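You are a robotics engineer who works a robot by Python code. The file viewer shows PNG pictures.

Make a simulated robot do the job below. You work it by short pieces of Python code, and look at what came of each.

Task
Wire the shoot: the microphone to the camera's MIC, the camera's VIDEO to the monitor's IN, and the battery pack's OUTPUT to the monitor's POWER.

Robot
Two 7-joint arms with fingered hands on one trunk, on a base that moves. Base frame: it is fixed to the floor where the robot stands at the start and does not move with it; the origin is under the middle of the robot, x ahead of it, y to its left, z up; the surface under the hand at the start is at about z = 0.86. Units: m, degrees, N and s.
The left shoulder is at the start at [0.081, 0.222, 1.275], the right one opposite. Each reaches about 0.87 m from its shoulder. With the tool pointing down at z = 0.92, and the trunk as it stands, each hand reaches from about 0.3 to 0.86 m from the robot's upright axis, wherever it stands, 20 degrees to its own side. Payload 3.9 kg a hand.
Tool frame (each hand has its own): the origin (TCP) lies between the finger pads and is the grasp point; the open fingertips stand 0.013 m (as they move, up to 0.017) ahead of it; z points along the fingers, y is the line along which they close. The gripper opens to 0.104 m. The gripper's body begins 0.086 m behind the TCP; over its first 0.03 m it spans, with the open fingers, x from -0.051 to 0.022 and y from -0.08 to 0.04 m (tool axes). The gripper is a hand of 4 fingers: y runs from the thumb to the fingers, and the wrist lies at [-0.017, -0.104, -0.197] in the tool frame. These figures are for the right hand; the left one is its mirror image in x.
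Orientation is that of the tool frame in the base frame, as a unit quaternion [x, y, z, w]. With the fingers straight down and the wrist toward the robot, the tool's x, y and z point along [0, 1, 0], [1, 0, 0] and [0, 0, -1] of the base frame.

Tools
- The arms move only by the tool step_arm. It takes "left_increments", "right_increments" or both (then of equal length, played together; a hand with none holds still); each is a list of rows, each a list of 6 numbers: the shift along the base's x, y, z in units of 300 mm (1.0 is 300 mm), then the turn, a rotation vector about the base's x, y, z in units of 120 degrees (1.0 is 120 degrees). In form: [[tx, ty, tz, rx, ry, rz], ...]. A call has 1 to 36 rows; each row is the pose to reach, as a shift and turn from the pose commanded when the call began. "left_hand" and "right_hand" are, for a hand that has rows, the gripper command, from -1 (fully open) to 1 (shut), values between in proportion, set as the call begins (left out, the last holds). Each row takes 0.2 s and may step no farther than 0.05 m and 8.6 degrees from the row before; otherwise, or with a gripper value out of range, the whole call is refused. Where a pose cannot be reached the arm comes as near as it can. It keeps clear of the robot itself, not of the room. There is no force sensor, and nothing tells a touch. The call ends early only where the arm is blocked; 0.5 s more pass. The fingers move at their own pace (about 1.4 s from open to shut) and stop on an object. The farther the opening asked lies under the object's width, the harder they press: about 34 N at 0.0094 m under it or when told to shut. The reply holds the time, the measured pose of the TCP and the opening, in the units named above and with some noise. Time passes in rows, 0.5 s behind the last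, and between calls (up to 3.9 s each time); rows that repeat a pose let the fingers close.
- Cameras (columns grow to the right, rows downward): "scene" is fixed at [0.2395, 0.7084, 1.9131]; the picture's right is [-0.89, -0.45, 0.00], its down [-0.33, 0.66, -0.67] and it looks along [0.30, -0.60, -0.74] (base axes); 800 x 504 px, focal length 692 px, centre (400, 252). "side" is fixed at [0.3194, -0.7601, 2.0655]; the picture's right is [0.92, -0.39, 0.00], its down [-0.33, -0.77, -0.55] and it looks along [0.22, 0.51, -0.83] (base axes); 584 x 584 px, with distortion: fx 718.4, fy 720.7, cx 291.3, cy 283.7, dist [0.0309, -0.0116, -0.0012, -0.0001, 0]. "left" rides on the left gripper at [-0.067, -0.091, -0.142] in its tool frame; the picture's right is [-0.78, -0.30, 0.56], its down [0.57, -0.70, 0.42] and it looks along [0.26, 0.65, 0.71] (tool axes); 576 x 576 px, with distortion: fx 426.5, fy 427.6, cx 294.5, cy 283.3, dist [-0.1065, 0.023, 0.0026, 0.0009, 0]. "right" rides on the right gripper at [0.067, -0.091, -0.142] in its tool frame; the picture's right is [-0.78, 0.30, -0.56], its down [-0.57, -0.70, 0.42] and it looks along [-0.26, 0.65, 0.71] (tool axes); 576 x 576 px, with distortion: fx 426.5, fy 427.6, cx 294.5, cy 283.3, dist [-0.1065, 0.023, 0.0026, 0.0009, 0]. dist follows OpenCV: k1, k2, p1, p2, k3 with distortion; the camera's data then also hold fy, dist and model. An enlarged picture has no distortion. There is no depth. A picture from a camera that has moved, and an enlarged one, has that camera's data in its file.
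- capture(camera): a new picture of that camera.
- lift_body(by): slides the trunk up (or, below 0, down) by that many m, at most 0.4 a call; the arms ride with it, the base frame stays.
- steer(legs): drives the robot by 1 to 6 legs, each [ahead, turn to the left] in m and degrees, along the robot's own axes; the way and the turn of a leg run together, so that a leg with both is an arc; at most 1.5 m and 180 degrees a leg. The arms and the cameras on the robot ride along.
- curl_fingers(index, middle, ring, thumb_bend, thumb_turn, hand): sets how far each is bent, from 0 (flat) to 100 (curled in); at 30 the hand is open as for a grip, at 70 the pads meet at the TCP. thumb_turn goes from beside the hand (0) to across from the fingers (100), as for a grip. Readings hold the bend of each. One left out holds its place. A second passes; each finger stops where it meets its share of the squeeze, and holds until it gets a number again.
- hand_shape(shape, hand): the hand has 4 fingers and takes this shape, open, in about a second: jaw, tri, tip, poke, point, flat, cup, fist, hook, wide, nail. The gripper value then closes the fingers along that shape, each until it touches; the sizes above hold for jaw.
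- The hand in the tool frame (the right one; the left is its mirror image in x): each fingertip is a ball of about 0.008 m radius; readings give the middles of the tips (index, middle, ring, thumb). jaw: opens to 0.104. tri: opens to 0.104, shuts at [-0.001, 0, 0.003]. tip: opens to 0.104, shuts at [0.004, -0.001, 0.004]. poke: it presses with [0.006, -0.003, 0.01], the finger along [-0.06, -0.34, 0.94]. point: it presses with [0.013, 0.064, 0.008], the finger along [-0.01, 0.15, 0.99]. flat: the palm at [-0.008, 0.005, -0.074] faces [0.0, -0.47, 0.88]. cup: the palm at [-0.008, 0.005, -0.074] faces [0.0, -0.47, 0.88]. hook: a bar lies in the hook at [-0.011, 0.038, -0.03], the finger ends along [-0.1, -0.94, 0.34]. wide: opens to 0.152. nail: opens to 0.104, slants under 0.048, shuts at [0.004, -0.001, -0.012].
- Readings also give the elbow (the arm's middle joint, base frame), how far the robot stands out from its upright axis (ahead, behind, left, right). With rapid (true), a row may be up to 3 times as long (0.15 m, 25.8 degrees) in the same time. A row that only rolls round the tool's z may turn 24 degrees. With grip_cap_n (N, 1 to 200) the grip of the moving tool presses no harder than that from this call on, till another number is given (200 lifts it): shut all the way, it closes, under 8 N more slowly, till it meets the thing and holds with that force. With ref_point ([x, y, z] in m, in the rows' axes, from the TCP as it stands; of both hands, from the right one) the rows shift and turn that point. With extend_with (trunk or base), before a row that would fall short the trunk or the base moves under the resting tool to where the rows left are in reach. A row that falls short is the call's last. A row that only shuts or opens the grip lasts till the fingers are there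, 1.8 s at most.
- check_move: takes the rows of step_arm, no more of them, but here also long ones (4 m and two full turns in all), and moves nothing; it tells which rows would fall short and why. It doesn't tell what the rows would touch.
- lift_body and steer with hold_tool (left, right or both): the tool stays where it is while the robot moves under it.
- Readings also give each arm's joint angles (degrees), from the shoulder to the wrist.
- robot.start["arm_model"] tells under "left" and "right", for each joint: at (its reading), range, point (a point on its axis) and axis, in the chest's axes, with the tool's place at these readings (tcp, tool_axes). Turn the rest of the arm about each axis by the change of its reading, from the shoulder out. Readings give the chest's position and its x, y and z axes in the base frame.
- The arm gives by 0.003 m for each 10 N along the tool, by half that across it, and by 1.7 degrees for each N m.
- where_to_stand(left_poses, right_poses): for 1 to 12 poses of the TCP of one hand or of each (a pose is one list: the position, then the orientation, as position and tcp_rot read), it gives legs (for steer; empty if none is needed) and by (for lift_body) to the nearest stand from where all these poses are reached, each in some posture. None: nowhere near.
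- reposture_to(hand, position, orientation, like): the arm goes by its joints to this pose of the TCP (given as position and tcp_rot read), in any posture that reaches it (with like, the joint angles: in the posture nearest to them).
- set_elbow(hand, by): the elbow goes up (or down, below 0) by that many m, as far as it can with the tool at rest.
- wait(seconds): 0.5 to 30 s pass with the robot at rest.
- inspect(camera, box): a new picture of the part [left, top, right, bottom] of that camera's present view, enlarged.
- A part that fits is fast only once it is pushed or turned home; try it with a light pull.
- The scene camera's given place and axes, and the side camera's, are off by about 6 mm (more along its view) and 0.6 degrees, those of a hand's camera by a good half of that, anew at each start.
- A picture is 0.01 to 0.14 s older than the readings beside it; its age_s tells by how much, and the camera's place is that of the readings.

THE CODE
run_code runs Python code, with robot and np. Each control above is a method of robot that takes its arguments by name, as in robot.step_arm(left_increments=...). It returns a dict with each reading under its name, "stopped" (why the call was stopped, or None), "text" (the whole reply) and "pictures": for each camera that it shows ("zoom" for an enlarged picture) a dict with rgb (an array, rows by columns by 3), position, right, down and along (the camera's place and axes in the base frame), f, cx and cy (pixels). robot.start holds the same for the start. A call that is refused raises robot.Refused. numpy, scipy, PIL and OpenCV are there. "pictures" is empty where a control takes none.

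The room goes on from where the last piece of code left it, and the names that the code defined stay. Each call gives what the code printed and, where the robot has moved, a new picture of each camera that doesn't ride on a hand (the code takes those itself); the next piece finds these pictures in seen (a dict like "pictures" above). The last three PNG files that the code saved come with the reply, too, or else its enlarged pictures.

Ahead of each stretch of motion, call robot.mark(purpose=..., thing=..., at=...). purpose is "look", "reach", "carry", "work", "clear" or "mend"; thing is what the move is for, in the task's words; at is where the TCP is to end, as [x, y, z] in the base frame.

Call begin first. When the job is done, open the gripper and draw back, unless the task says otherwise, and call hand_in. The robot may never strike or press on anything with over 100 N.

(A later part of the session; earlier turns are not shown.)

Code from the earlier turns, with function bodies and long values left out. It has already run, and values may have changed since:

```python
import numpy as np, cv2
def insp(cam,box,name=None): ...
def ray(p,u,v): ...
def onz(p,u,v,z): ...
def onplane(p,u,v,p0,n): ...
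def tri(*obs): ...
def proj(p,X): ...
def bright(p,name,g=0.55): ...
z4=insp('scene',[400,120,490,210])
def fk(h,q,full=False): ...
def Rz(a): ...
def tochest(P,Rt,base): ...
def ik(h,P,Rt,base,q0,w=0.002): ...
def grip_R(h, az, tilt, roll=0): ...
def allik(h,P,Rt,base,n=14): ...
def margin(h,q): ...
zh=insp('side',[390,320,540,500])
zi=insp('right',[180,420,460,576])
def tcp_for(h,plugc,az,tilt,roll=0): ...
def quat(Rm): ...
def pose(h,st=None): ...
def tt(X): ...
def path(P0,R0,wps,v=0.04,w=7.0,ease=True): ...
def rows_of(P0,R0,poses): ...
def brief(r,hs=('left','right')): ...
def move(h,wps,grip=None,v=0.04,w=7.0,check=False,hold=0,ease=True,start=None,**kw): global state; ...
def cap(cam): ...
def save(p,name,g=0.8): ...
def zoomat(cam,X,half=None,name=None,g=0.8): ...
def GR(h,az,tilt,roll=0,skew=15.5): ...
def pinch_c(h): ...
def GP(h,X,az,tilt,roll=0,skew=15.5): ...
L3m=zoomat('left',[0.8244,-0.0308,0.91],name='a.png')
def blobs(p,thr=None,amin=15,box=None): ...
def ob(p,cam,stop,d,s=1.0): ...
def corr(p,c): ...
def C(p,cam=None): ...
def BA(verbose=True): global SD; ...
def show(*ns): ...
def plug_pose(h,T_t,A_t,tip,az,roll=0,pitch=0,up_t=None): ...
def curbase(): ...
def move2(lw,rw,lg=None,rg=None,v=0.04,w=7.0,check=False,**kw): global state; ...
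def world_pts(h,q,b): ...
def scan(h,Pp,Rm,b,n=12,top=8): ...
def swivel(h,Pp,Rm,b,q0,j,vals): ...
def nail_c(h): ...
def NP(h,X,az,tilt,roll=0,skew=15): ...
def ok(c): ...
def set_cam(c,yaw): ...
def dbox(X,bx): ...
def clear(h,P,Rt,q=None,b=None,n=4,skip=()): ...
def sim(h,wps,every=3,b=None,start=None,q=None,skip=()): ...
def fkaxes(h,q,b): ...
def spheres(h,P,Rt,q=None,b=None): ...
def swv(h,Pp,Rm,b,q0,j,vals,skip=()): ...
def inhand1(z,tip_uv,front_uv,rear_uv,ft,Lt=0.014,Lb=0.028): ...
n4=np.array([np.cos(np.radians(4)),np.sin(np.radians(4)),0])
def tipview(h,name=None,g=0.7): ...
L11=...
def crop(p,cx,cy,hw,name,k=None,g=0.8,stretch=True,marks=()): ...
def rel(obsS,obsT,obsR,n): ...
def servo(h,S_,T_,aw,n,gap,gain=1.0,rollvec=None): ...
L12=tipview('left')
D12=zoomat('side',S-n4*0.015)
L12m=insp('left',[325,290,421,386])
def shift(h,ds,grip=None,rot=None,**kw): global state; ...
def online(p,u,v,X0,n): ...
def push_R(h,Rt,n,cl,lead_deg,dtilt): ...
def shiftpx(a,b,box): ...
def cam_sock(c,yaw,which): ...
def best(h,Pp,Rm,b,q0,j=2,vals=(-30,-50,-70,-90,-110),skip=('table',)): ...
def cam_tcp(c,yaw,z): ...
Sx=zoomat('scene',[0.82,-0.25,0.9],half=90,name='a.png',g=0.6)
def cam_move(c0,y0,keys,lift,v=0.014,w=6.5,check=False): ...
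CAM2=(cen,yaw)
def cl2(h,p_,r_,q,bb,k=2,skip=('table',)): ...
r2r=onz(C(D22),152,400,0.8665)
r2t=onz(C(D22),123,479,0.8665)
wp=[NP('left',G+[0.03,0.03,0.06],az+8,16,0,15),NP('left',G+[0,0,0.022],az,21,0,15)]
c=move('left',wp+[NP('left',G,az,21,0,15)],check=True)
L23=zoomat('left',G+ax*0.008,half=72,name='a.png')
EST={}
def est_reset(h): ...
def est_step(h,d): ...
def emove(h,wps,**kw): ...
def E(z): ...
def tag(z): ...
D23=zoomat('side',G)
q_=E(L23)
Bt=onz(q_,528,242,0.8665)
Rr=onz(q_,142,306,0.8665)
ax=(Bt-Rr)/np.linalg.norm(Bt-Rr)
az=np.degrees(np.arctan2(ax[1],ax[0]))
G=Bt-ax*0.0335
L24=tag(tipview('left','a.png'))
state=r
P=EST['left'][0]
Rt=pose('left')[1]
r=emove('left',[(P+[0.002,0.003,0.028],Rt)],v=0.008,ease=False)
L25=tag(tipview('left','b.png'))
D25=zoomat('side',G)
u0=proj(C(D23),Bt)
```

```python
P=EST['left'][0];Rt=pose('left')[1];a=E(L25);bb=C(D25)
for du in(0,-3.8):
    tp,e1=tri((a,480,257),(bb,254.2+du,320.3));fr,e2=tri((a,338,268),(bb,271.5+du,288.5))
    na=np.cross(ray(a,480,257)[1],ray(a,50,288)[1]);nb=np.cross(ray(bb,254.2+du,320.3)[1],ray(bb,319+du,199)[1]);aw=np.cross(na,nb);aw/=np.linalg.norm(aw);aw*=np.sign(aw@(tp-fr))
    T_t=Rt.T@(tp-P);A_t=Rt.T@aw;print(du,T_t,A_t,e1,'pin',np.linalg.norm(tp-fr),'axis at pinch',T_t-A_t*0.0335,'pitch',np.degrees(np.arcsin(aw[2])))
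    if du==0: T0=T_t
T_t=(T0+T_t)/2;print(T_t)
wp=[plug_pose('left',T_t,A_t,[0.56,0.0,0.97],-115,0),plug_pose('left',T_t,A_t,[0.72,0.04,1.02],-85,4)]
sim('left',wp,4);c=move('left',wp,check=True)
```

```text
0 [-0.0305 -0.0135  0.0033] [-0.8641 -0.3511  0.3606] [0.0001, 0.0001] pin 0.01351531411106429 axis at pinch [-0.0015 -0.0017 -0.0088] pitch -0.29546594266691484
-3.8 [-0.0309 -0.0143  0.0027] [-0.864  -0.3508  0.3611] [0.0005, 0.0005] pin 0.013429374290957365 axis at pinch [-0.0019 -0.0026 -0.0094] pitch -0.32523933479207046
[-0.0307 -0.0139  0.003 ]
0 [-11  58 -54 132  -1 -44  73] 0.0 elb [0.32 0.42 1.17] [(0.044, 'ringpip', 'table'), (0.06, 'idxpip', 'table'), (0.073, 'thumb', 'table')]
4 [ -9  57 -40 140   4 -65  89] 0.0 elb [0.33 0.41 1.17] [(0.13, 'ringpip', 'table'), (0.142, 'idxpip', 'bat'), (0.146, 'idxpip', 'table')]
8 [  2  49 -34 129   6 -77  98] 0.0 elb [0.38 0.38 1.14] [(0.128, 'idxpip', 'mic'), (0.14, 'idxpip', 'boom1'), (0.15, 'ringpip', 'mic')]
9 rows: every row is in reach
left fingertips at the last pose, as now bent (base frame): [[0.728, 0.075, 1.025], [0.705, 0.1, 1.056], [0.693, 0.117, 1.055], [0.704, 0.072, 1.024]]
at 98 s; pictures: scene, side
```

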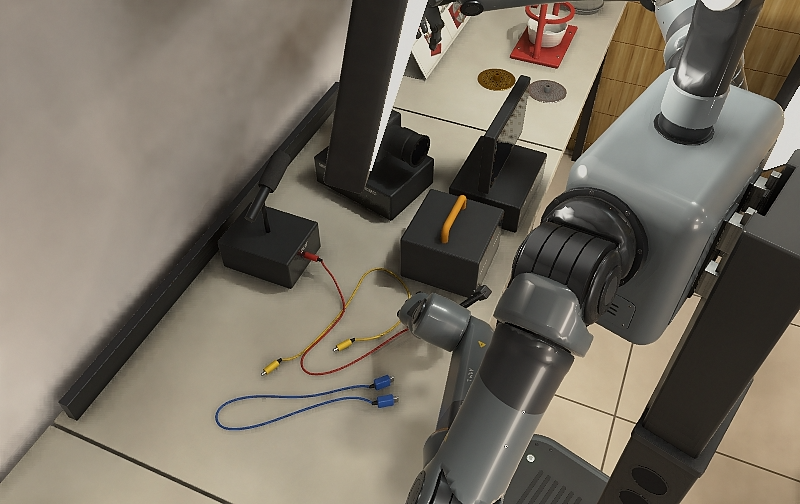

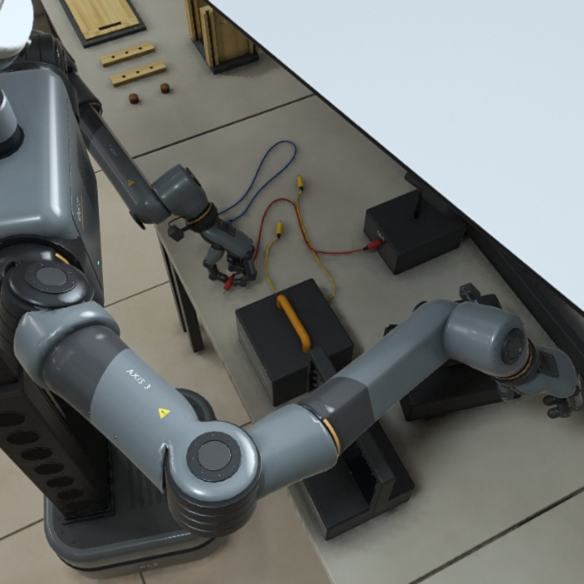

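```python
X,n=cam_sock(*CAM2,'MIC');ya=CAM2[1];b=curbase();bb=(b[0],b[1],-32,b[3])
qe=sim('left',wp,99)
pe,Re=wp[-1];Bc=np.array([b[0],b[1],0]);pe2=Bc+Rz(-20)@(pe-Bc);Re2=Rz(-20)@Re
wq=[plug_pose('left',T_t,A_t,[0.80,-0.205,0.965],ya,8),plug_pose('left',T_t,A_t,[0.875,-0.235,0.915],ya,10),plug_pose('left',T_t,A_t,X-n*0.016,ya,10)]
sim('left',wq,1,b=bb,start=(pe2,Re2),q=qe,skip=('table',))
p_,r_=plug_pose('left',T_t,A_t,X+n*0.010,ya,10);print(clear('left',p_,r_))
```

```text
0 [-11  58 -54 132  -1 -44  73] 0.0 elb [0.32 0.42 1.17] [(0.044, 'ringpip', 'table'), (0.06, 'idxpip', 'table'), (0.073, 'thumb', 'table')]
8 [  2  49 -34 129   6 -77  98] 0.0 elb [0.38 0.38 1.14] [(0.128, 'idxpip', 'mic'), (0.14, 'idxpip', 'boom1'), (0.15, 'ringpip', 'mic')]
0 [  5  47 -35 125   5 -76  99] 0.0 elb [0.51 0.27 1.14] [(0.079, 'thumb', 'bat'), (0.098, 'ringpip', 'mic'), (0.102, 'j6', 'bath')]
1 [  9  44 -37 117   2 -74 100] 0.0 elb [0.52 0.25 1.13] [(0.069, 'ringpip', 'mic'), (0.074, 'j6', 'bath'), (0.081, 'idxpip', 'boom2')]
2 [ 14  40 -39 107   0 -70 101] 0.0 elb [0.53 0.22 1.12] [(0.044, 'ringpip', 'mic'), (0.054, 'j6', 'bath'), (0.06, 'idxpip', 'boom2')]
3 [ 18  37 -40  98  -1 -66 102] 0.0 elb [0.54 0.2  1.12] [(0.036, 'ringpip', 'mic'), (0.04, 'knuck', 'boom2'), (0.043, 'ringk', 'boom2')]
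4 [ 22  34 -42  87  -1 -60 103] 0.0 elb [0.55 0.18 1.12] [(0.026, 'ringk', 'boom2'), (0.028, 'knuck', 'boom2'), (0.036, 'palm', 'boom2')]
5 [ 27  31 -43  76  -1 -53 103] 0.0 elb [0.56 0.15 1.12] [(0.02, 'palm', 'boom2'), (0.034, 'hcam', 'camb'), (0.035, 'ringk', 'boom2')]
6 [ 31  29 -44  66   0 -49 102] 0.0 elb [0.57 0.13 1.13] [(0.024, 'palm', 'boom2'), (0.03, 'flange', 'boom2'), (0.031, 'hcam', 'camb')]
7 [ 33  27 -44  61   1 -46 102] 0.0 elb [0.57 0.11 1.13] [(0.022, 'flange', 'boom2'), (0.029, 'palm', 'boom2'), (0.031, 'hcam', 'camb')]
[(0.005, 'hcam', 'camb'), (0.008, 'thumb', 'cam'), (0.029, 'idxpip', 'cam'), (0.035, 'hcam', 'lens')]
at 98 s; pictures: none, as the robot has not moved
```

```python
robot.mark(purpose='carry',thing='second microphone cable plug',at=[float(x) for x in wq[-1][0]])
r=move('left',wp,v=0.042)
r=robot.steer(legs=[[0,-20]]);state=r;brief(r);est_reset('left')
L26t=tag(tipview('left','a.png'))
L26=tag(zoomat('left',X+[0,0,0.008],name='b.png'));L26f=cap('left');L26f['cam']='left';L26f['pose']=pose('left');tag(L26f);save(L26f,'c.png')
XV,_=cam_sock(*CAM2,'VIDEO');L26v=tag(zoomat('left',XV+[0,0,0.008]))
S26=zoomat('scene',(X+XV)/2)
```

```text
t 100.6 stopped None base [0.1848, -0.0216, -12.0] chest z 1.3423
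  left [0.7193, 0.072, 1.0117] [0.522, 0.832, -0.12, 0.146] open 0.0066 q [2.7, 48.8, -33.8, 129.0, 6.2, -77.3, 97.6] elbow [0.3792, 0.3757, 1.1422]
t 102.5 stopped None base [0.182, -0.0204, -31.9] chest z 1.3435
  left [0.7182, -0.1121, 1.0122] [0.656, 0.731, -0.143, 0.123] open 0.0066 q [2.5, 48.8, -33.7, 129.0, 6.2, -77.1, 97.5] elbow [0.4983, 0.2904, 1.1397]
  right [0.5956, -0.6765, 1.1415] [0.904, 0.428, 0.002, 0.0] open 0.04 q [67.2, 75.3, -71.6, 93.6, 63.9, -53.6, 52.0] elbow [0.1615, -0.5427, 1.3655]
at 103 s; pictures: scene, side, a.png, b.png, c.png
```

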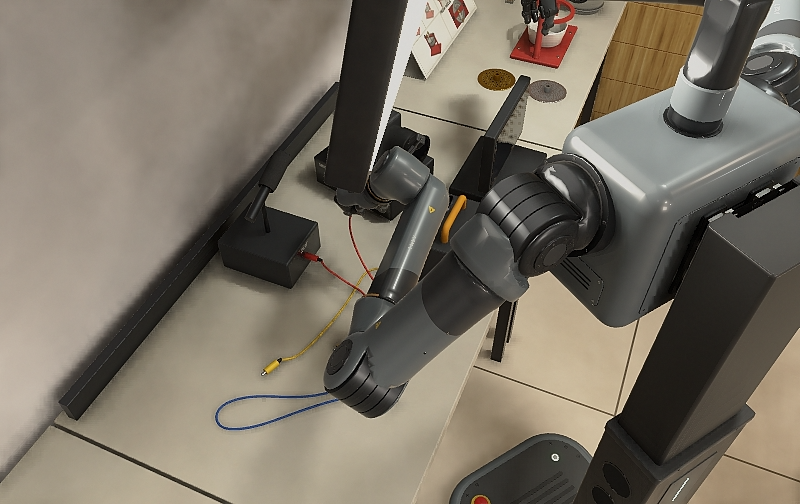

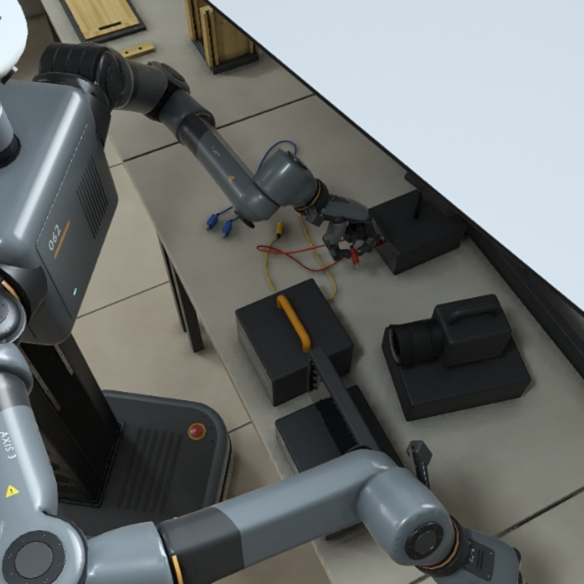

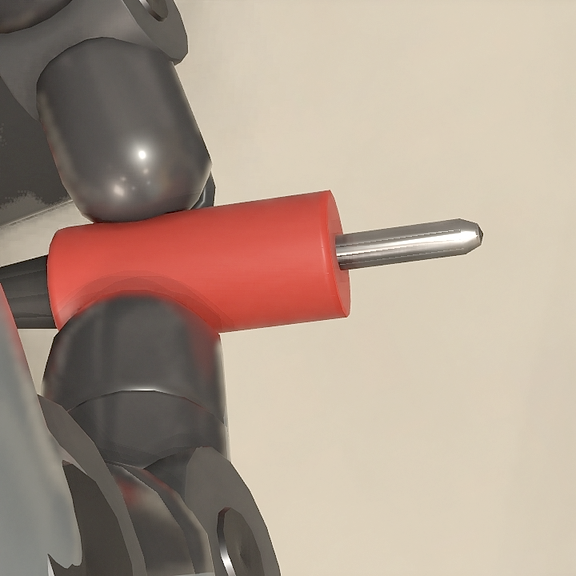

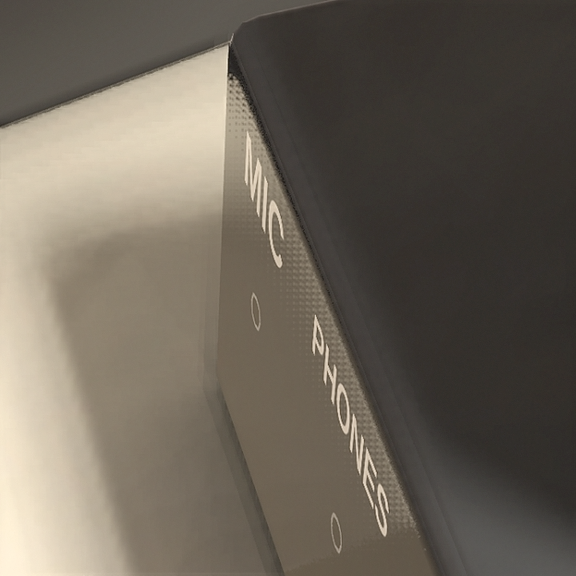

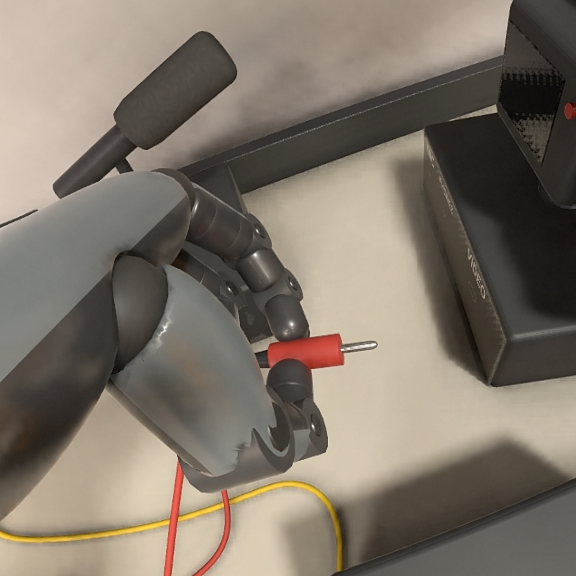

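```python
P,Rt=pose('left');D26=zoomat('side',P+Rt@T_t);crop(D26,292,260,80,'a.png');bright(S26,'b.png',0.55);bright(L26v,'c.png',0.6)
print([x for x in blobs(L26,118,8,box=[240,285,270,340])],blobs(L26,105,8,box=[325,505,350,560]))
```

```text
a.png origin 212 180 scale 4
[(np.float64(254.5), np.float64(296.7), 11, 5, 7)] [(np.float64(333.9), np.float64(518.5), 27, 7, 13), (np.float64(338.4), np.float64(549.0), 20, 6, 8)]
at 103 s; pictures: a.png, b.png, c.png
```

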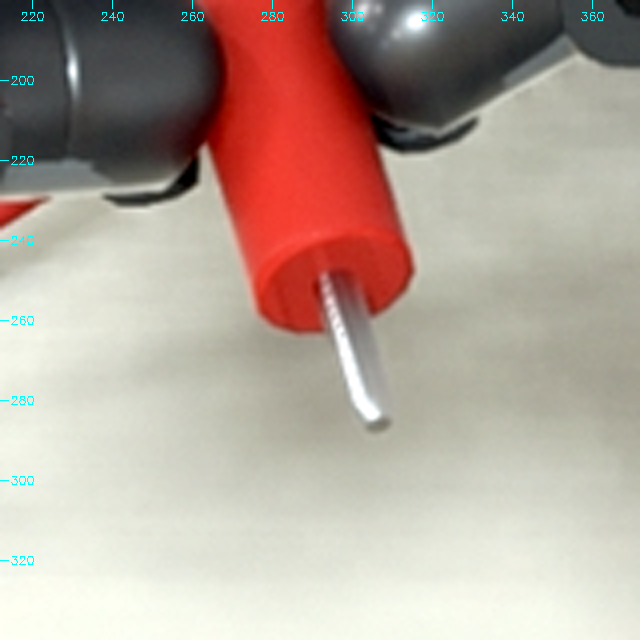

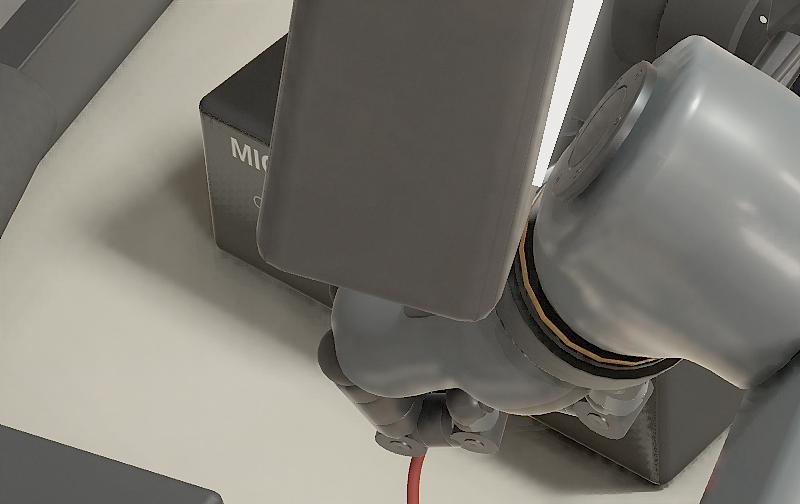

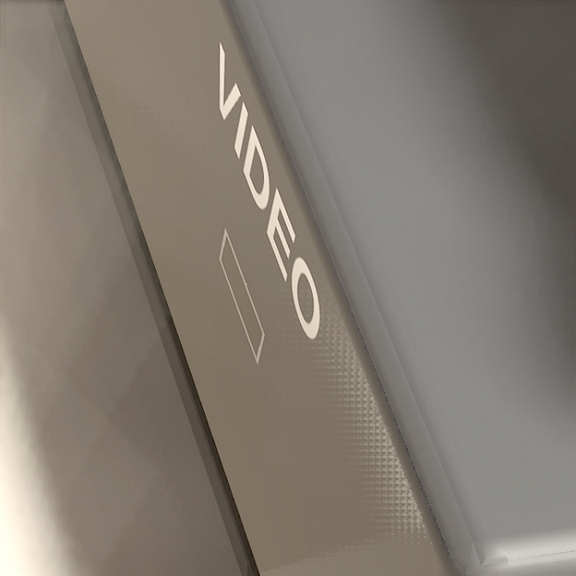

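```python
P=EST['left'][0];Rt=pose('left')[1];a=E(L26t);bb=C(D26)
tp,e1=tri((a,480,236),(bb,306,285));fr,e2=tri((a,339,252),(bb,295.5,250.3))
na=np.cross(ray(a,480,236)[1],ray(a,52,293)[1]);nb=np.cross(ray(bb,306,285)[1],ray(bb,295.5,250.3)[1]);aw=np.cross(na,nb);aw/=np.linalg.norm(aw);aw*=np.sign(aw@(tp-fr))
T1=Rt.T@(tp-P);A1=Rt.T@aw;print(T1,A1,e1,'pin',np.linalg.norm(tp-fr),'axis at pinch',T1-A1*0.0335,'pitch',np.degrees(np.arcsin(aw[2])),'prev',T_t,A_t)
# silhouette + rim fit of the round plug in one hand picture
def redness(im,col):
    im=im.astype(float);R_,G_,B_=im[...,0],im[...,1],im[...,2];s=im.sum(2)+30
    return (R_-G_)/s if col=='red' else (G_-B_)/s
from scipy.ndimage import map_coordinates,gaussian_filter
def rim_width(z,front_uv,tip_uv,name):
    d=np.array(tip_uv,float)-front_uv;d/=np.linalg.norm(d);nn=np.array([-d[1],d[0]])
    g=z['rgb'].astype(float);out=[]
    for off in(-34,34):
        s=np.arange(-25,25,0.5);pts=np.array(front_uv)[None]+s[:,None]*d+off*nn
        pr=np.mean([[map_coordinates(g[...,c],[(pts+k*nn)[:,1]-.5,(pts+k*nn)[:,0]-.5],order=1) for c in range(3)] for k in(-2,-1,0,1,2)],0)
        out.append(pr)
    import matplotlib;matplotlib.use('Agg');import matplotlib.pyplot as plt
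    fig,ax=plt.subplots(2,1,figsize=(7,5))
    for i in range(2):
        for c,k in enumerate('rgb'): ax[i].plot(s,out[i][c],k)
        ax[i].grid()
    fig.savefig(name);plt.close(fig)
crop(L25,338,268,75,'a.png');crop(L26t,339,252,75,'b.png')
XM,e=tri((E(L26),256,312),(C(S26),260,202));print('MIC',XM,e,X)
print('on z',onz(E(L26),256,312,0.8985),onz(E(L26),336,533,0.8985),onz(E(L26v),242,296,0.8985))
```

```text
[-0.0315 -0.0118  0.0026] [-0.8959 -0.3158  0.3124] [0.0001, 0.0001] pin 0.013465702929779512 axis at pinch [-0.0015 -0.0013 -0.0079] pitch 3.095589504364872 prev [-0.0307 -0.0139  0.003 ] [-0.864  -0.3508  0.3611]
a.png origin 263 193 scale 5
b.png origin 264 177 scale 5
MIC [ 0.9135 -0.2571  0.9034] [0.0002, 0.0002] [ 0.9134 -0.2612  0.899 ]
on z [ 0.9184 -0.2594  0.8985] [ 0.8691 -0.2502  0.8985] [ 0.7902 -0.2356  0.8985]
at 103 s; pictures: a.png, b.png
```

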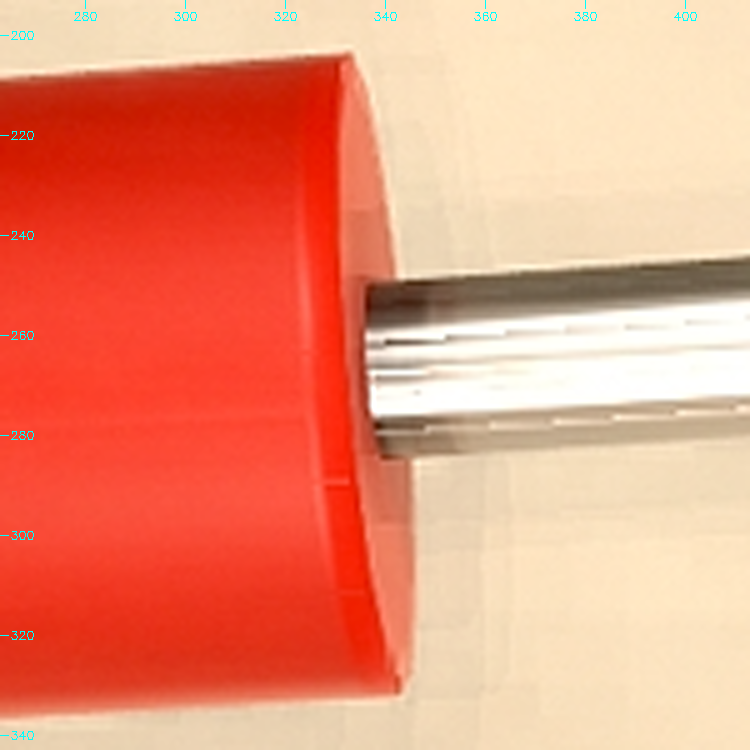

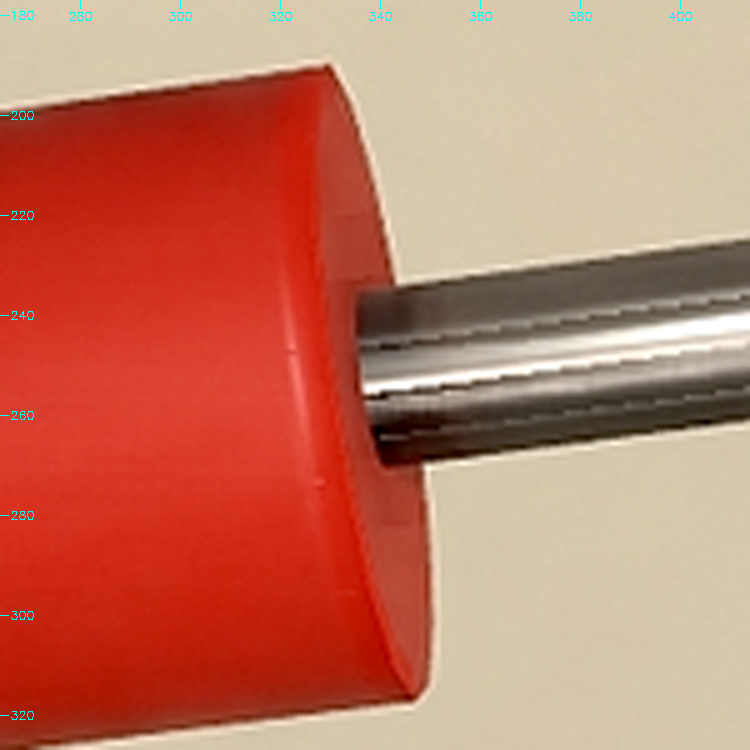

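```python
q_=C(Sx);a1=onz(q_,545,288,0.860);a2=onz(q_,705,275,0.860);d=(a2-a1)/np.linalg.norm(a2-a1);nn=np.cross(d,[0,0,1])
print('VIDEO',onplane(q_,610.5,226,a1,nn),'top edge',onplane(q_,620,175,a1,nn),'w',np.linalg.norm(onplane(q_,594,227,a1,nn)-onplane(q_,627,225,a1,nn)),'h',onplane(q_,610,220,a1,nn)[2]-onplane(q_,610,232,a1,nn)[2])
print('old MIC',tri((C(z4,'scene'),322,363),(C(zh),44,240),(C(zi,'right'),218,186)),'PH',tri((C(z4,'scene'),383,291),(C(zh),81,321)),'VID',tri((C(z4,'scene'),477,182),(C(zh),144,460)))
q_=C(L3m,'left');a1=onz(q_,345,571,0.860);a2=onz(q_,575,420,0.860);nn=np.cross(a2-a1,[0,0,1]);print('mic jack by its foot',onplane(q_,217.5,345.5,a1,nn))
q_=C(S26);a1=onz(q_,218,248,0.860);a2=onz(q_,657,484,0.860);d=a2-a1;nn=np.cross(d,[0,0,1]);print('MIC by foot',onplane(q_,260,202,a1,nn),a1,a2,np.degrees(np.arctan2(d[1],d[0]))+90)
q_=E(L26v);a1=onz(q_,67,0,0.860);a2=onz(q_,260,575,0.860);d=a2-a1;nn=np.cross(d,[0,0,1]);print('VIDEO by foot',onplane(q_,242,296,a1,nn),np.degrees(np.arctan2(d[1],d[0]))+90)
```

```text
VIDEO [ 0.7419 -0.3233  0.8983] top edge [ 0.7381 -0.3258  0.9311] w 0.016595466747652183 h 0.007955970280024705
old MIC (array([ 0.6869, -0.3352,  0.8986]), [0.0002, 0.0002, 0.0004]) PH (array([ 0.6833, -0.3846,  0.8988]), [0.0003, 0.0003]) VID (array([ 0.6772, -0.4649,  0.8984]), [0.0006, 0.0006])
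mic jack by its foot [ 0.8264 -0.033   0.8975]
MIC by foot [ 0.9183 -0.264   0.8965] [ 0.9433 -0.2687  0.86  ] [ 0.7343 -0.2296  0.86  ] 259.3978269885754
VIDEO by foot [ 0.7925 -0.2372  0.8945] 259.22589090277074
at 103 s; pictures: none, as the robot has not moved
```

```python
ya=-100.5;n=np.array([np.cos(np.radians(ya)),np.sin(np.radians(ya)),0]);X=onz(E(L26),256,312,0.8988);T_t,A_t=T1,A1
wq=[plug_pose('left',T_t,A_t,[0.80,-0.205,0.965],ya,8),plug_pose('left',T_t,A_t,[0.878,-0.233,0.915],ya,10),plug_pose('left',T_t,A_t,X-n*0.016,ya,10)]
sim('left',wq,3,skip=('table',));c=move('left',wq+[plug_pose('left',T_t,A_t,X+n*0.02,ya,10)],check=True);assert ok(c)
robot.mark(purpose='carry',thing='second microphone cable plug',at=[float(x) for x in wq[-1][0]])
r=emove('left',wq,v=0.033);print(r['left_fingertips'])
L27t=tag(tipview('left','a.png'));L27f=cap('left');save(L27f,'c.png')
def tipzoom(h,box,name=None,g=0.8):
    z=insp(h,box);z['cam']=h;z['pose']=pose(h);tag(z)
    if name: bright(z,name,g)
    return z
L27=tipzoom('left',[335,295,431,391],'b.png')
```

```text
0 [  5  47 -35 125   5 -76  98] 0.0 elb [0.51 0.28 1.14] [(0.079, 'thumb', 'bat'), (0.1, 'ringpip', 'mic'), (0.105, 'j6', 'bath')]
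3 [ 20  37 -42  97   1 -66  98] 0.0 elb [0.54 0.2  1.13] [(0.039, 'ringk', 'boom2'), (0.04, 'ringpip', 'mic'), (0.041, 'knuck', 'boom2')]
6 [ 33  29 -45  64   2 -48  98] 0.0 elb [0.57 0.12 1.14] [(0.021, 'palm', 'boom2'), (0.024, 'flange', 'boom2'), (0.03, 'hcam', 'camb')]
7 [ 35  27 -45  58   3 -45  97] 0.0 elb [0.57 0.11 1.14] [(0.016, 'flange', 'boom2'), (0.026, 'palm', 'boom2'), (0.029, 'hcam', 'camb')]
9 rows: every row is in reach
left fingertips at the last pose, as now bent (base frame): [[0.931, -0.249, 0.905], [0.913, -0.219, 0.936], [0.907, -0.199, 0.936], [0.908, -0.245, 0.902]]
t 105.1 stopped None base [0.1819, -0.0204, -31.9] chest z 1.3442
  left [0.9283, -0.2118, 0.891] [0.648, 0.739, -0.093, 0.158] open 0.0054 q [35.6, 26.5, -45.1, 58.3, 3.0, -45.9, 97.1] elbow [0.5767, 0.1058, 1.1422]
  est [ 0.9284 -0.2118  0.891 ] aim [ 0.9291 -0.2117  0.891 ]
[[-0.0075, 0.0086, -0.0117], [0.011, -0.003, -0.0548], [0.0297, -0.005, -0.0629], [-0.0009, -0.0139, -0.0126]]
at 105 s; pictures: scene, side, a.png, c.png, b.png
```

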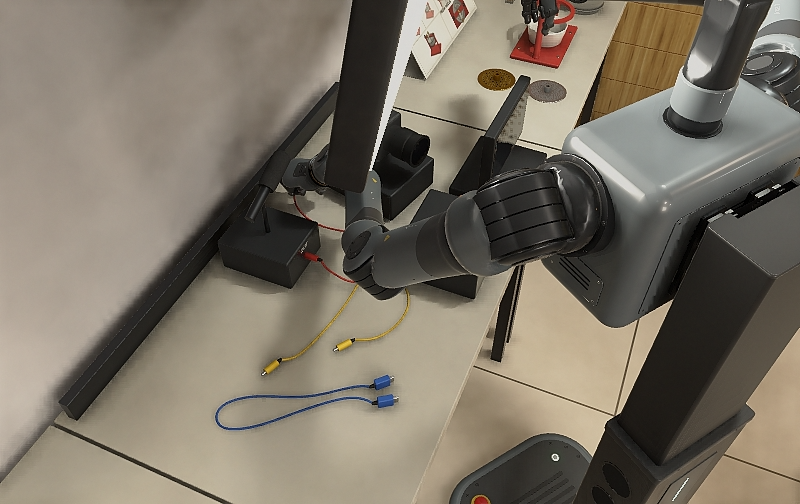

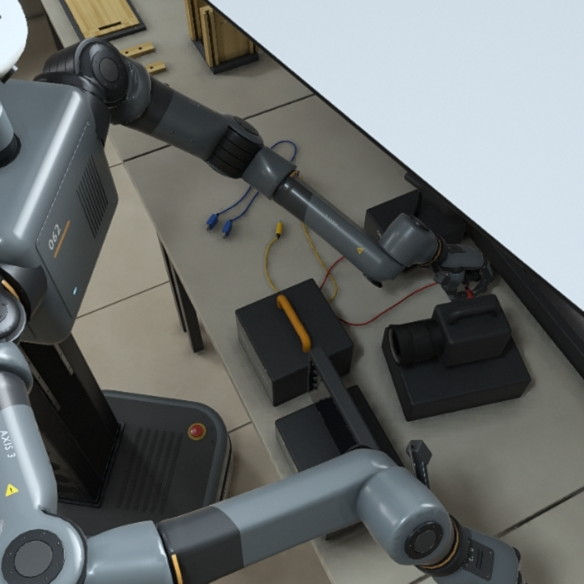

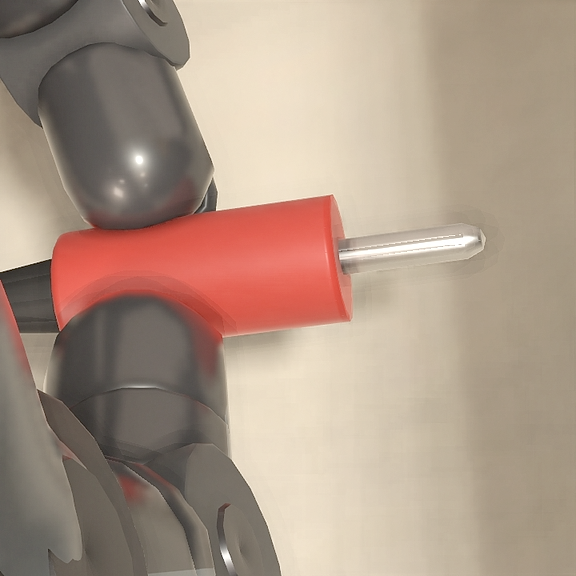

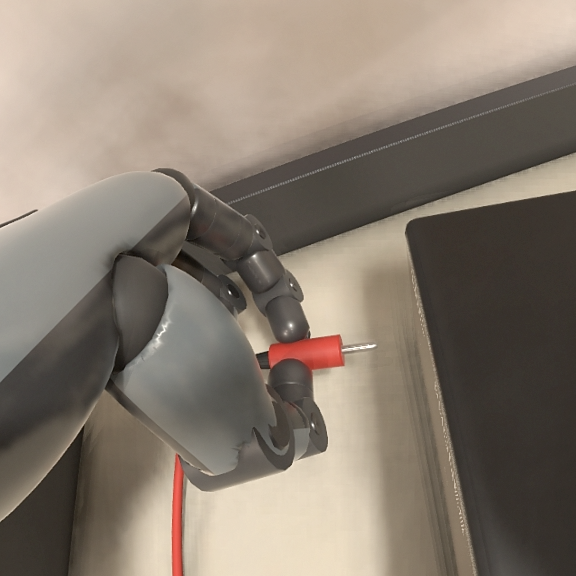

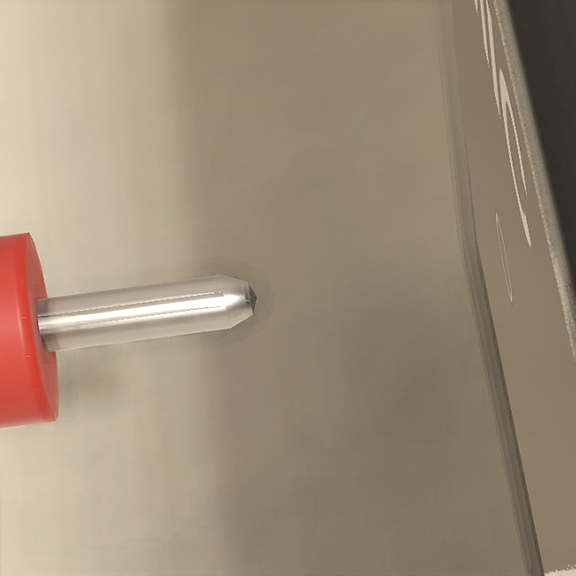

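```python
def width(z,a_,b_,s0,s1,col='red',half=90):
    """mean silhouette width (px) and centre line of the plug between fractions s0..s1 of the way from a_ to b_"""
    a_=np.array(a_,float);b_=np.array(b_,float);d=(b_-a_)/np.linalg.norm(b_-a_);nn=np.array([-d[1],d[0]]);g=redness(z['rgb'],col);t=np.arange(-half,half,0.25);W=[];Cc=[]
    for s in np.linspace(s0,s1,15):
        p=a_+(b_-a_)*s;pts=p+t[:,None]*nn;pr=map_coordinates(g,[pts[:,1]-.5,pts[:,0]-.5],order=1);dp=np.gradient(gaussian_filter(pr,3))
        es=[]
        for sg,m in((1,t<-20),(-1,t>20)):
            w=np.where(m,sg*dp,0);i=w.argmax();sl=slice(max(i-8,0),i+9);ww=np.clip(w[sl],0,None);es.append((t[sl]*ww).sum()/ww.sum())
        W.append(es[1]-es[0]);Cc.append(p+nn*(es[0]+es[1])/2)
    return np.median(W),np.array(Cc)
for nm,z,a_,b_ in[('L11',L11,(48,303),(332,251)),('L12',L12,(48,303),(332,251)),('L24',L24,(55,267),(335,215)),('L25',L25,(50,288),(338,268)),('L26',L26t,(52,293),(339,252)),('L27',L27t,(55,296),(341,257))]:
    print(nm,round(width(z,a_,b_,0.72,0.92)[0],2))
P,Rt=pose('left');D27=zoomat('side',P+Rt@T_t);crop(D27,292,250,70,'a.png');crop(L27,504,257,60,'b.png')
```

```text
L11 125.86
L12 125.84
L24 124.27
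L25 126.82
L26 126.72
L27 126.1
a.png origin 222 180 scale 5
b.png origin 444 197 scale 6
at 105 s; pictures: a.png, b.png
```

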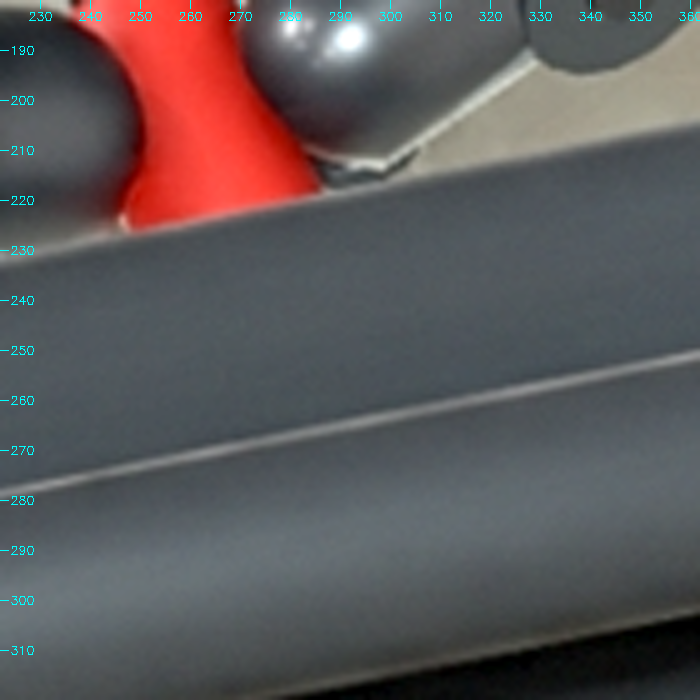

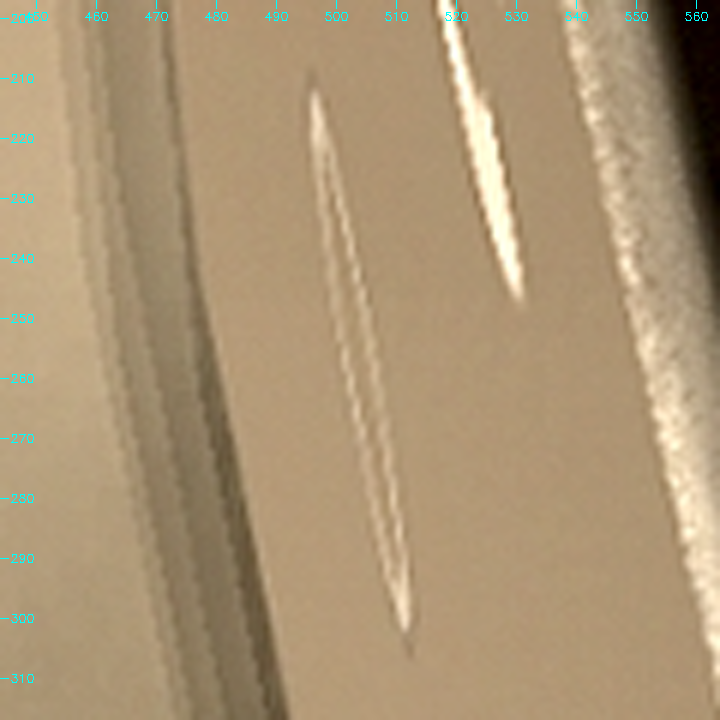

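```python
def depth(q,X): return (np.array(X)-q['position'])@q['along']
k=[]
q_=E(L24);Xs=onz(q_,55+0.82*280,267-0.82*52,0.8665);k.append(124.27*depth(q_,Xs));print('table',depth(q_,Xs),k[-1])
for z,w,T,A in((L25,126.82,np.array([-0.0307,-0.0139,0.003]),np.array([-0.864,-0.351,0.361])),(L26t,126.72,T1,A1)):
    Pz,Rz_=z['pose'];d=depth(C(z),Pz+Rz_@(T-A*0.0185));k.append(w*d);print(d,k[-1])
a=C(L12m);bb=C(D12);tp=tri((a,294,314),(bb,332,275.7))[0];sk=tri((a,339,314),(bb,340,273))[0];tp=tp+(np.array([0.8229,-0.0319,0.9002])-sk)
d=depth(a,tp-n4*0.0185);k.append(125.85*d);print('L12',d,k[-1])
K=np.mean(k);dnow=K/126.1;print('K',K,'depth now',dnow)
P=EST['left'][0];Rt=pose('left')[1];a=E(L27t);o,dd=ray(a,55+0.82*286,296-0.82*39);Xm=o+dd*dnow/(dd@a['along'])
aw=Rt@A1;o,dt=ray(a,482,240);t=np.linalg.lstsq(np.c_[dt,-aw],Xm-o,rcond=None)[0];tp=o+dt*t[0];print('tip',tp,t,'tool',Rt.T@(tp-P),'T1',T1)
aS=E(L27);Sk=onz(aS,504.3,257,0.8988);print('socket',Sk,'from L26',X,'tri',tri((aS,504.3,257),(E(L26),256,312)))
l=np.cross([0,0,1],n);d=Sk-tp;print('to go',d@n*1e3,d@l*1e3,d[2]*1e3)
print('side check',proj(C(D27),Xm-aw*0.006),'ring len',np.linalg.norm(onplane(aS,496.3,211,Sk,n)-onplane(aS,512.2,304,Sk,n)))
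print('mic ring len',np.hypot(347.5-330.5,357-267)*depth(C(L12m),sk)/L12m['f'],'now',np.hypot(15.9,93)*depth(aS,Sk)/L27['f'])
```

```text
table 0.1629254410101969 20.24674455433717
0.1632383467609042 20.70188713621787
0.1632713392143329 20.689744105240266
L12 0.16375654298841594 20.608760935092146
K 20.561784182721862 depth now 0.163059351171466
tip [ 0.9197 -0.2436  0.9   ] [0.1636 0.0186] tool [-0.0318 -0.0126  0.0016] T1 [-0.0315 -0.0118  0.0026]
socket [ 0.9183 -0.2595  0.8988] from L26 [ 0.9181 -0.2592  0.8988] tri (array([ 0.9187, -0.2595,  0.8982]), [0.0, 0.0])
to go 15.83469301164393 1.5344633293762686 -1.1540862925616402
side check [269.0651 223.1343] ring len 0.0058914596384004375
mic ring len 0.0058263987086539576 now 0.0059311914202180805
at 105 s; pictures: none, as the robot has not moved
```

```python
Xm=o+dd*(20.62/126.1)/(dd@a['along']);t=np.linalg.lstsq(np.c_[dt,-aw],Xm-o,rcond=None)[0];tp=o+dt*t[0];d=Sk-tp;gap=d@n;off=d-n*gap;print(gap,off@l,off[2])
robot.mark(purpose='work',thing='microphone cable plug into the camera MIC',at=[float(x) for x in P+n*0.029])
r=shift('left',[off*0.7+n*0.005,off+n*0.011,off+n*(gap-0.001),off+n*(gap+0.002),off+n*(gap+0.005)])
L28t=tipview('left','a.png');P,Rt=pose('left');D28=zoomat('side',P+Rt@T_t,name='b.png')
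```

```text
0.015858721886530532 0.001279695902506642 -0.00076784992264467
t 106.6 stopped None base [0.1819, -0.0204, -31.9] chest z 1.3442
  left [0.9282, -0.2299, 0.8906] [0.648, 0.74, -0.093, 0.157] open 0.0058 q [38.1, 23.5, -45.7, 53.8, 2.4, -45.4, 97.7] elbow [0.5752, 0.0846, 1.1445]
  tips [-0.0075, 0.0086, -0.0117] [0.0001, -0.014, -0.0125]
at 107 s; pictures: scene, side, a.png, b.png
```

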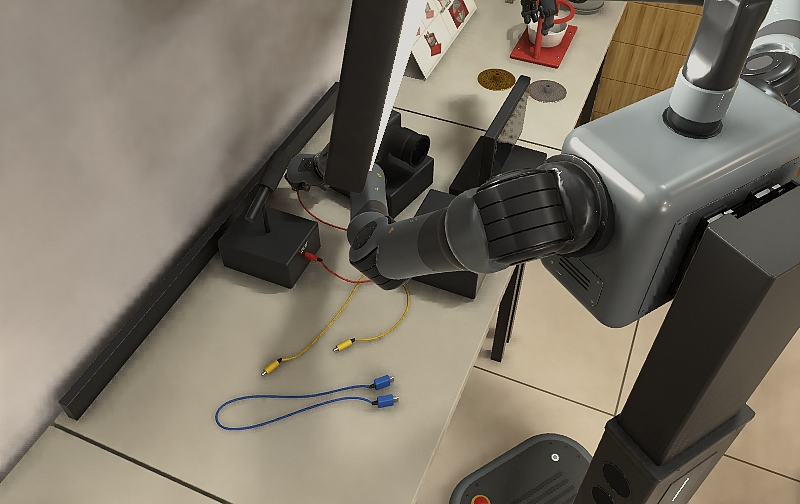

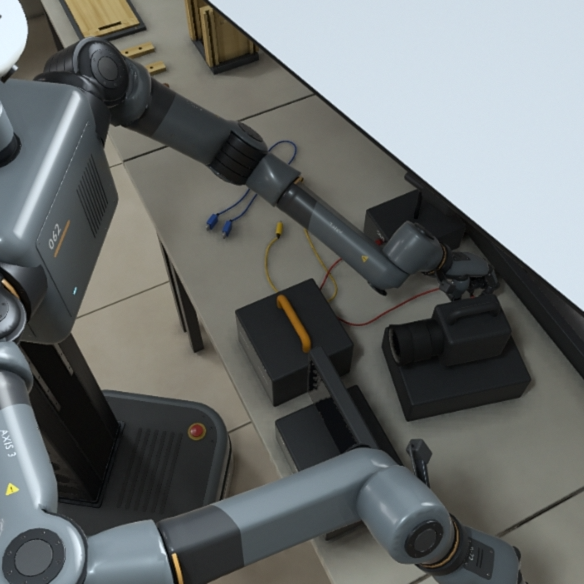

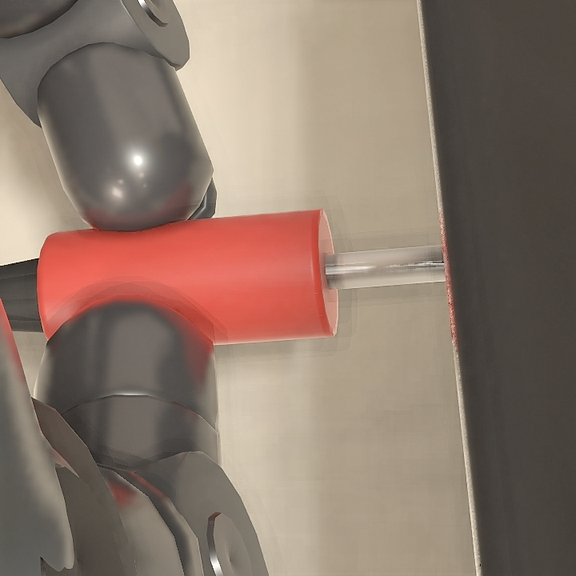

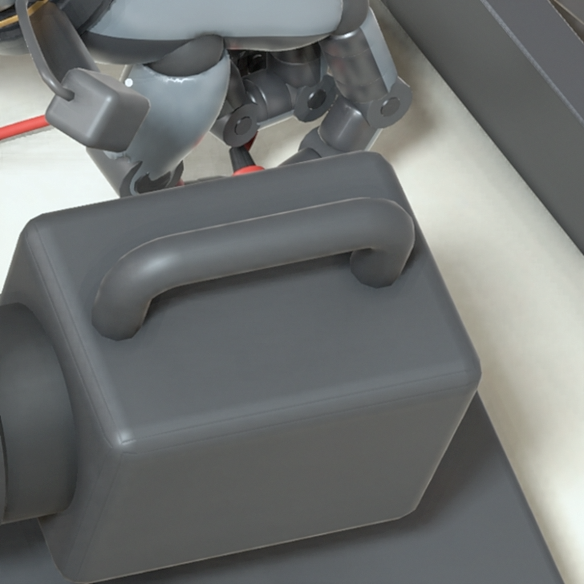

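```python
S28=zoomat('scene',Sk-n*0.01,name='a.png',g=0.55)
L28f=cap('left');save(L28f,'b.png',0.7)
crop(D28,250,160,60,'c.png')
print(width(L28t,(42,288),(327,272),0.72,0.92)[0])
```

```text
c.png origin 190 100 scale 6
125.60605378574567
at 107 s; pictures: a.png, b.png, c.png
```

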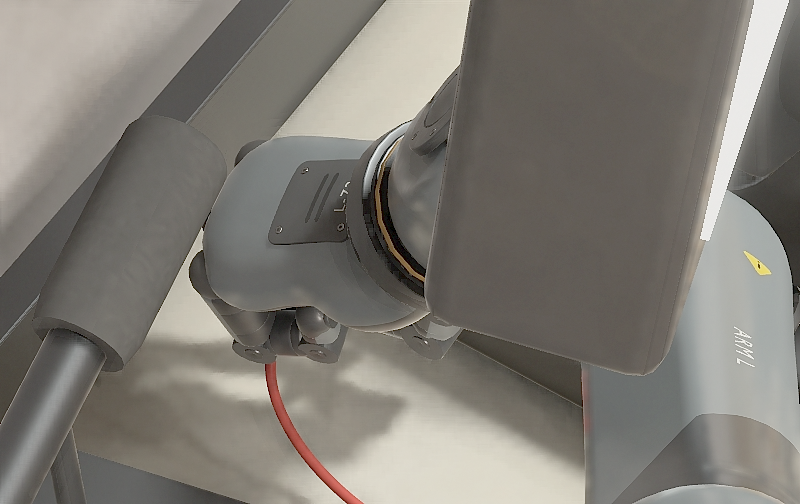

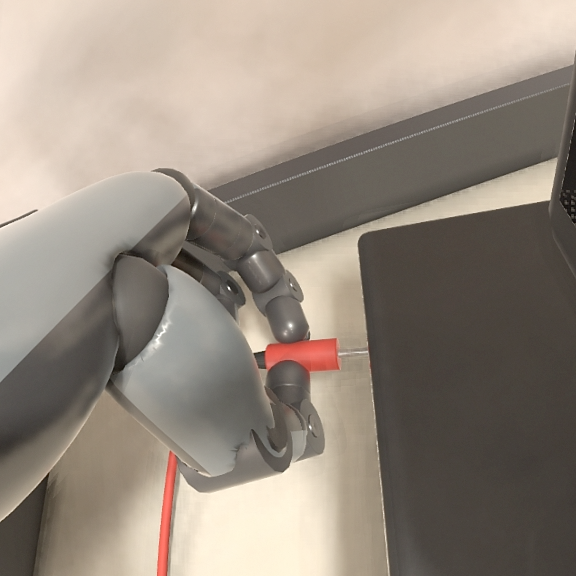

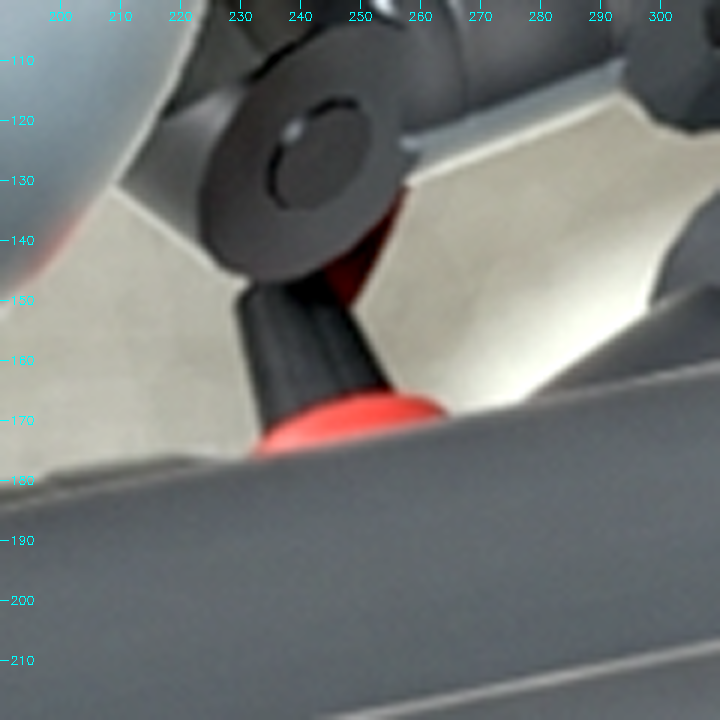

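```python
def edge_pts(p,a_,b_,half=6,npts=25,sign=0):
    a_=np.array(a_,float);b_=np.array(b_,float);d=(b_-a_)/np.linalg.norm(b_-a_);nn=np.array([-d[1],d[0]]);g=p['rgb'].astype(float).mean(2);t=np.arange(-half,half,0.1);out=[]
    for s in np.linspace(0,1,npts):
        c=a_+(b_-a_)*s;pts=c+t[:,None]*nn;pr=map_coordinates(g,[pts[:,1]-.5,pts[:,0]-.5],order=3);dp=np.gradient(gaussian_filter(pr,4));dp=np.abs(dp) if sign==0 else np.clip(sign*dp,0,None)
        i=dp.argmax();sl=slice(max(i-10,0),i+11);out.append(c+nn*(t[sl]*dp[sl]).sum()/dp[sl].sum())
    return np.array(out)
L27f['cam']='left';L27f['pose']=L27['pose'];L27f['est']=L27['est'];L28f['cam']='left';L28f['pose']=pose('left')
zt=0.9345
res={}
for nm,q_,e1,e2 in(('27',E(L27f),((430,215),(545,196)),((413,260),(470,560))),('28',C(L28f),((380,230),(535,204)),((362,270),(386,560)))):
    A_=np.array([onz(q_,*u,zt) for u in edge_pts(q_,*e1)]);B_=np.array([onz(q_,*u,zt) for u in edge_pts(q_,*e2,half=9)])
    res[nm]=(np.median((A_-Sk)@l),np.median((B_-Sk)@n));print(nm,np.round(res[nm],5),np.std((A_-Sk)@l),np.std((B_-Sk)@n),np.polyfit((B_-Sk)@l,(B_-Sk)@n,1)[0]*57.3)
cor=(res['27'][0]-res['28'][0])*l+(res['27'][1]-res['28'][1])*n;print('reading correction',cor@n,cor@l)
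a=C(L28t);a['position']=a['position']+cor
o,dd=ray(a,42+0.82*285,288-0.82*16);Xm=o+dd*(20.62/125.6)/(dd@a['along'])
o,df=ray(a,328,272);Fc=o+df*(depth(a,Xm)-0.0005)/(df@a['along']);o,dp=ray(a,440,264);Pc=o+dp*(depth(a,Xm)-0.0015)/(dp@a['along']);ap=(Pc-Fc)/np.linalg.norm(Pc-Fc)
tp2=Fc+ap*0.0135;d=Sk-tp2;print('front',(Sk-Fc)@n,'to go',d@n*1e3,d@l*1e3,d[2]*1e3,'az',np.degrees(np.arctan2(ap[1],ap[0])))
print('hand moved',(pose('left')[0]+cor-L27['est'])@np.c_[n,l,[0,0,1]])
```

```text
27 [0.0256 0.0006] 7.361263148210642e-05 0.0004709605435122158 0.1873613582217048
28 [0.0262 0.0026] 9.517191011458595e-05 4.785057123336657e-05 -0.08729500516647298
reading correction -0.0019459723749476344 -0.0006533979036900049
front 0.014341110208756355 to go 0.9908764327763669 -2.5465108587729923 3.9117301683432304 az -98.725393451299
hand moved [ 0.0159  0.0024 -0.0004]
at 107 s; pictures: none, as the robot has not moved
```

```python
def axis_from(q,front_uv,other_uv,minor,major):
    """axis in the plane of the two rays; its angle to the view ray comes from the front rim's ellipse"""
    o,d1=ray(q,*front_uv);_,d2=ray(q,*other_uv);e=d2-d1*(d2@d1);e/=np.linalg.norm(e);s=minor/major
    return e*np.sqrt(1-s*s)-d1*s
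for z,f_,t_,mi,Aref in((L25,(338,268),(480,257),12.2,[-0.864,-0.351,0.361]),(L26t,(339,252),(480,236),15.5,A1)):
    print(z['pose'][1].T@axis_from(C(z),f_,t_,mi,126),Aref)
crop(L28t,328,272,75,'a.png');crop(L27t,341,257,75,'b.png')
ap=axis_from(a,(328,272),(440,264),18.5,125);t=np.linalg.lstsq(np.c_[df,-ap],Xm-o,rcond=None)[0];Fc=o+df*t[0];tp2=Fc+ap*0.0135;d=Sk-tp2
print('to go',d@n*1e3,d@l*1e3,d[2]*1e3,'az',np.degrees(np.arctan2(ap[1],ap[0])),'pitch',np.degrees(np.arcsin(ap[2])))
sd=C(D28);print('pred neck end',proj(sd,tp2-ap*0.0515),'pred rear',proj(sd,tp2-ap*0.0415))
Ee=np.array([onz(sd,*u,zt) for u in edge_pts(sd,(484,402),(560,570))]);print('side edge l',np.median((Ee-Sk)@l),np.std((Ee-Sk)@l))
so=C(zh);n0=np.array([np.cos(np.radians(-4.4)),np.sin(np.radians(-4.4)),0]);l0=np.cross([0,0,1],n0);S0_=onz(so,44,240,0.8988)
Eo=np.array([onz(so,*u,zt) for u in edge_pts(so,(50,159),(170,124))]);print('old side edge l',np.median((Eo-S0_)@l0),np.std((Eo-S0_)@l0),S0_)
crop(zh,60,205,60,'c.png',marks=[(44,240)])
```

```text
[-0.8657 -0.3441  0.3635] [-0.864, -0.351, 0.361]
[-0.8863 -0.3276  0.3273] [-0.8959 -0.3158  0.3124]
a.png origin 253 197 scale 5
b.png origin 266 182 scale 5
to go 0.7568812310469815 -1.0944619863457958 1.6730355888429083 az -103.23843395082048 pitch -1.3854389544278698
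pred neck end [239.9745 144.8376] pred rear [249.3456 171.0244]
side edge l 0.02694497445025859 7.396449140227846e-05
old side edge l 0.028305845345618683 3.842467648811685e-05 [ 0.6871 -0.3351  0.8988]
c.png origin 0 145 scale 6
at 107 s; pictures: a.png, b.png, c.png
```

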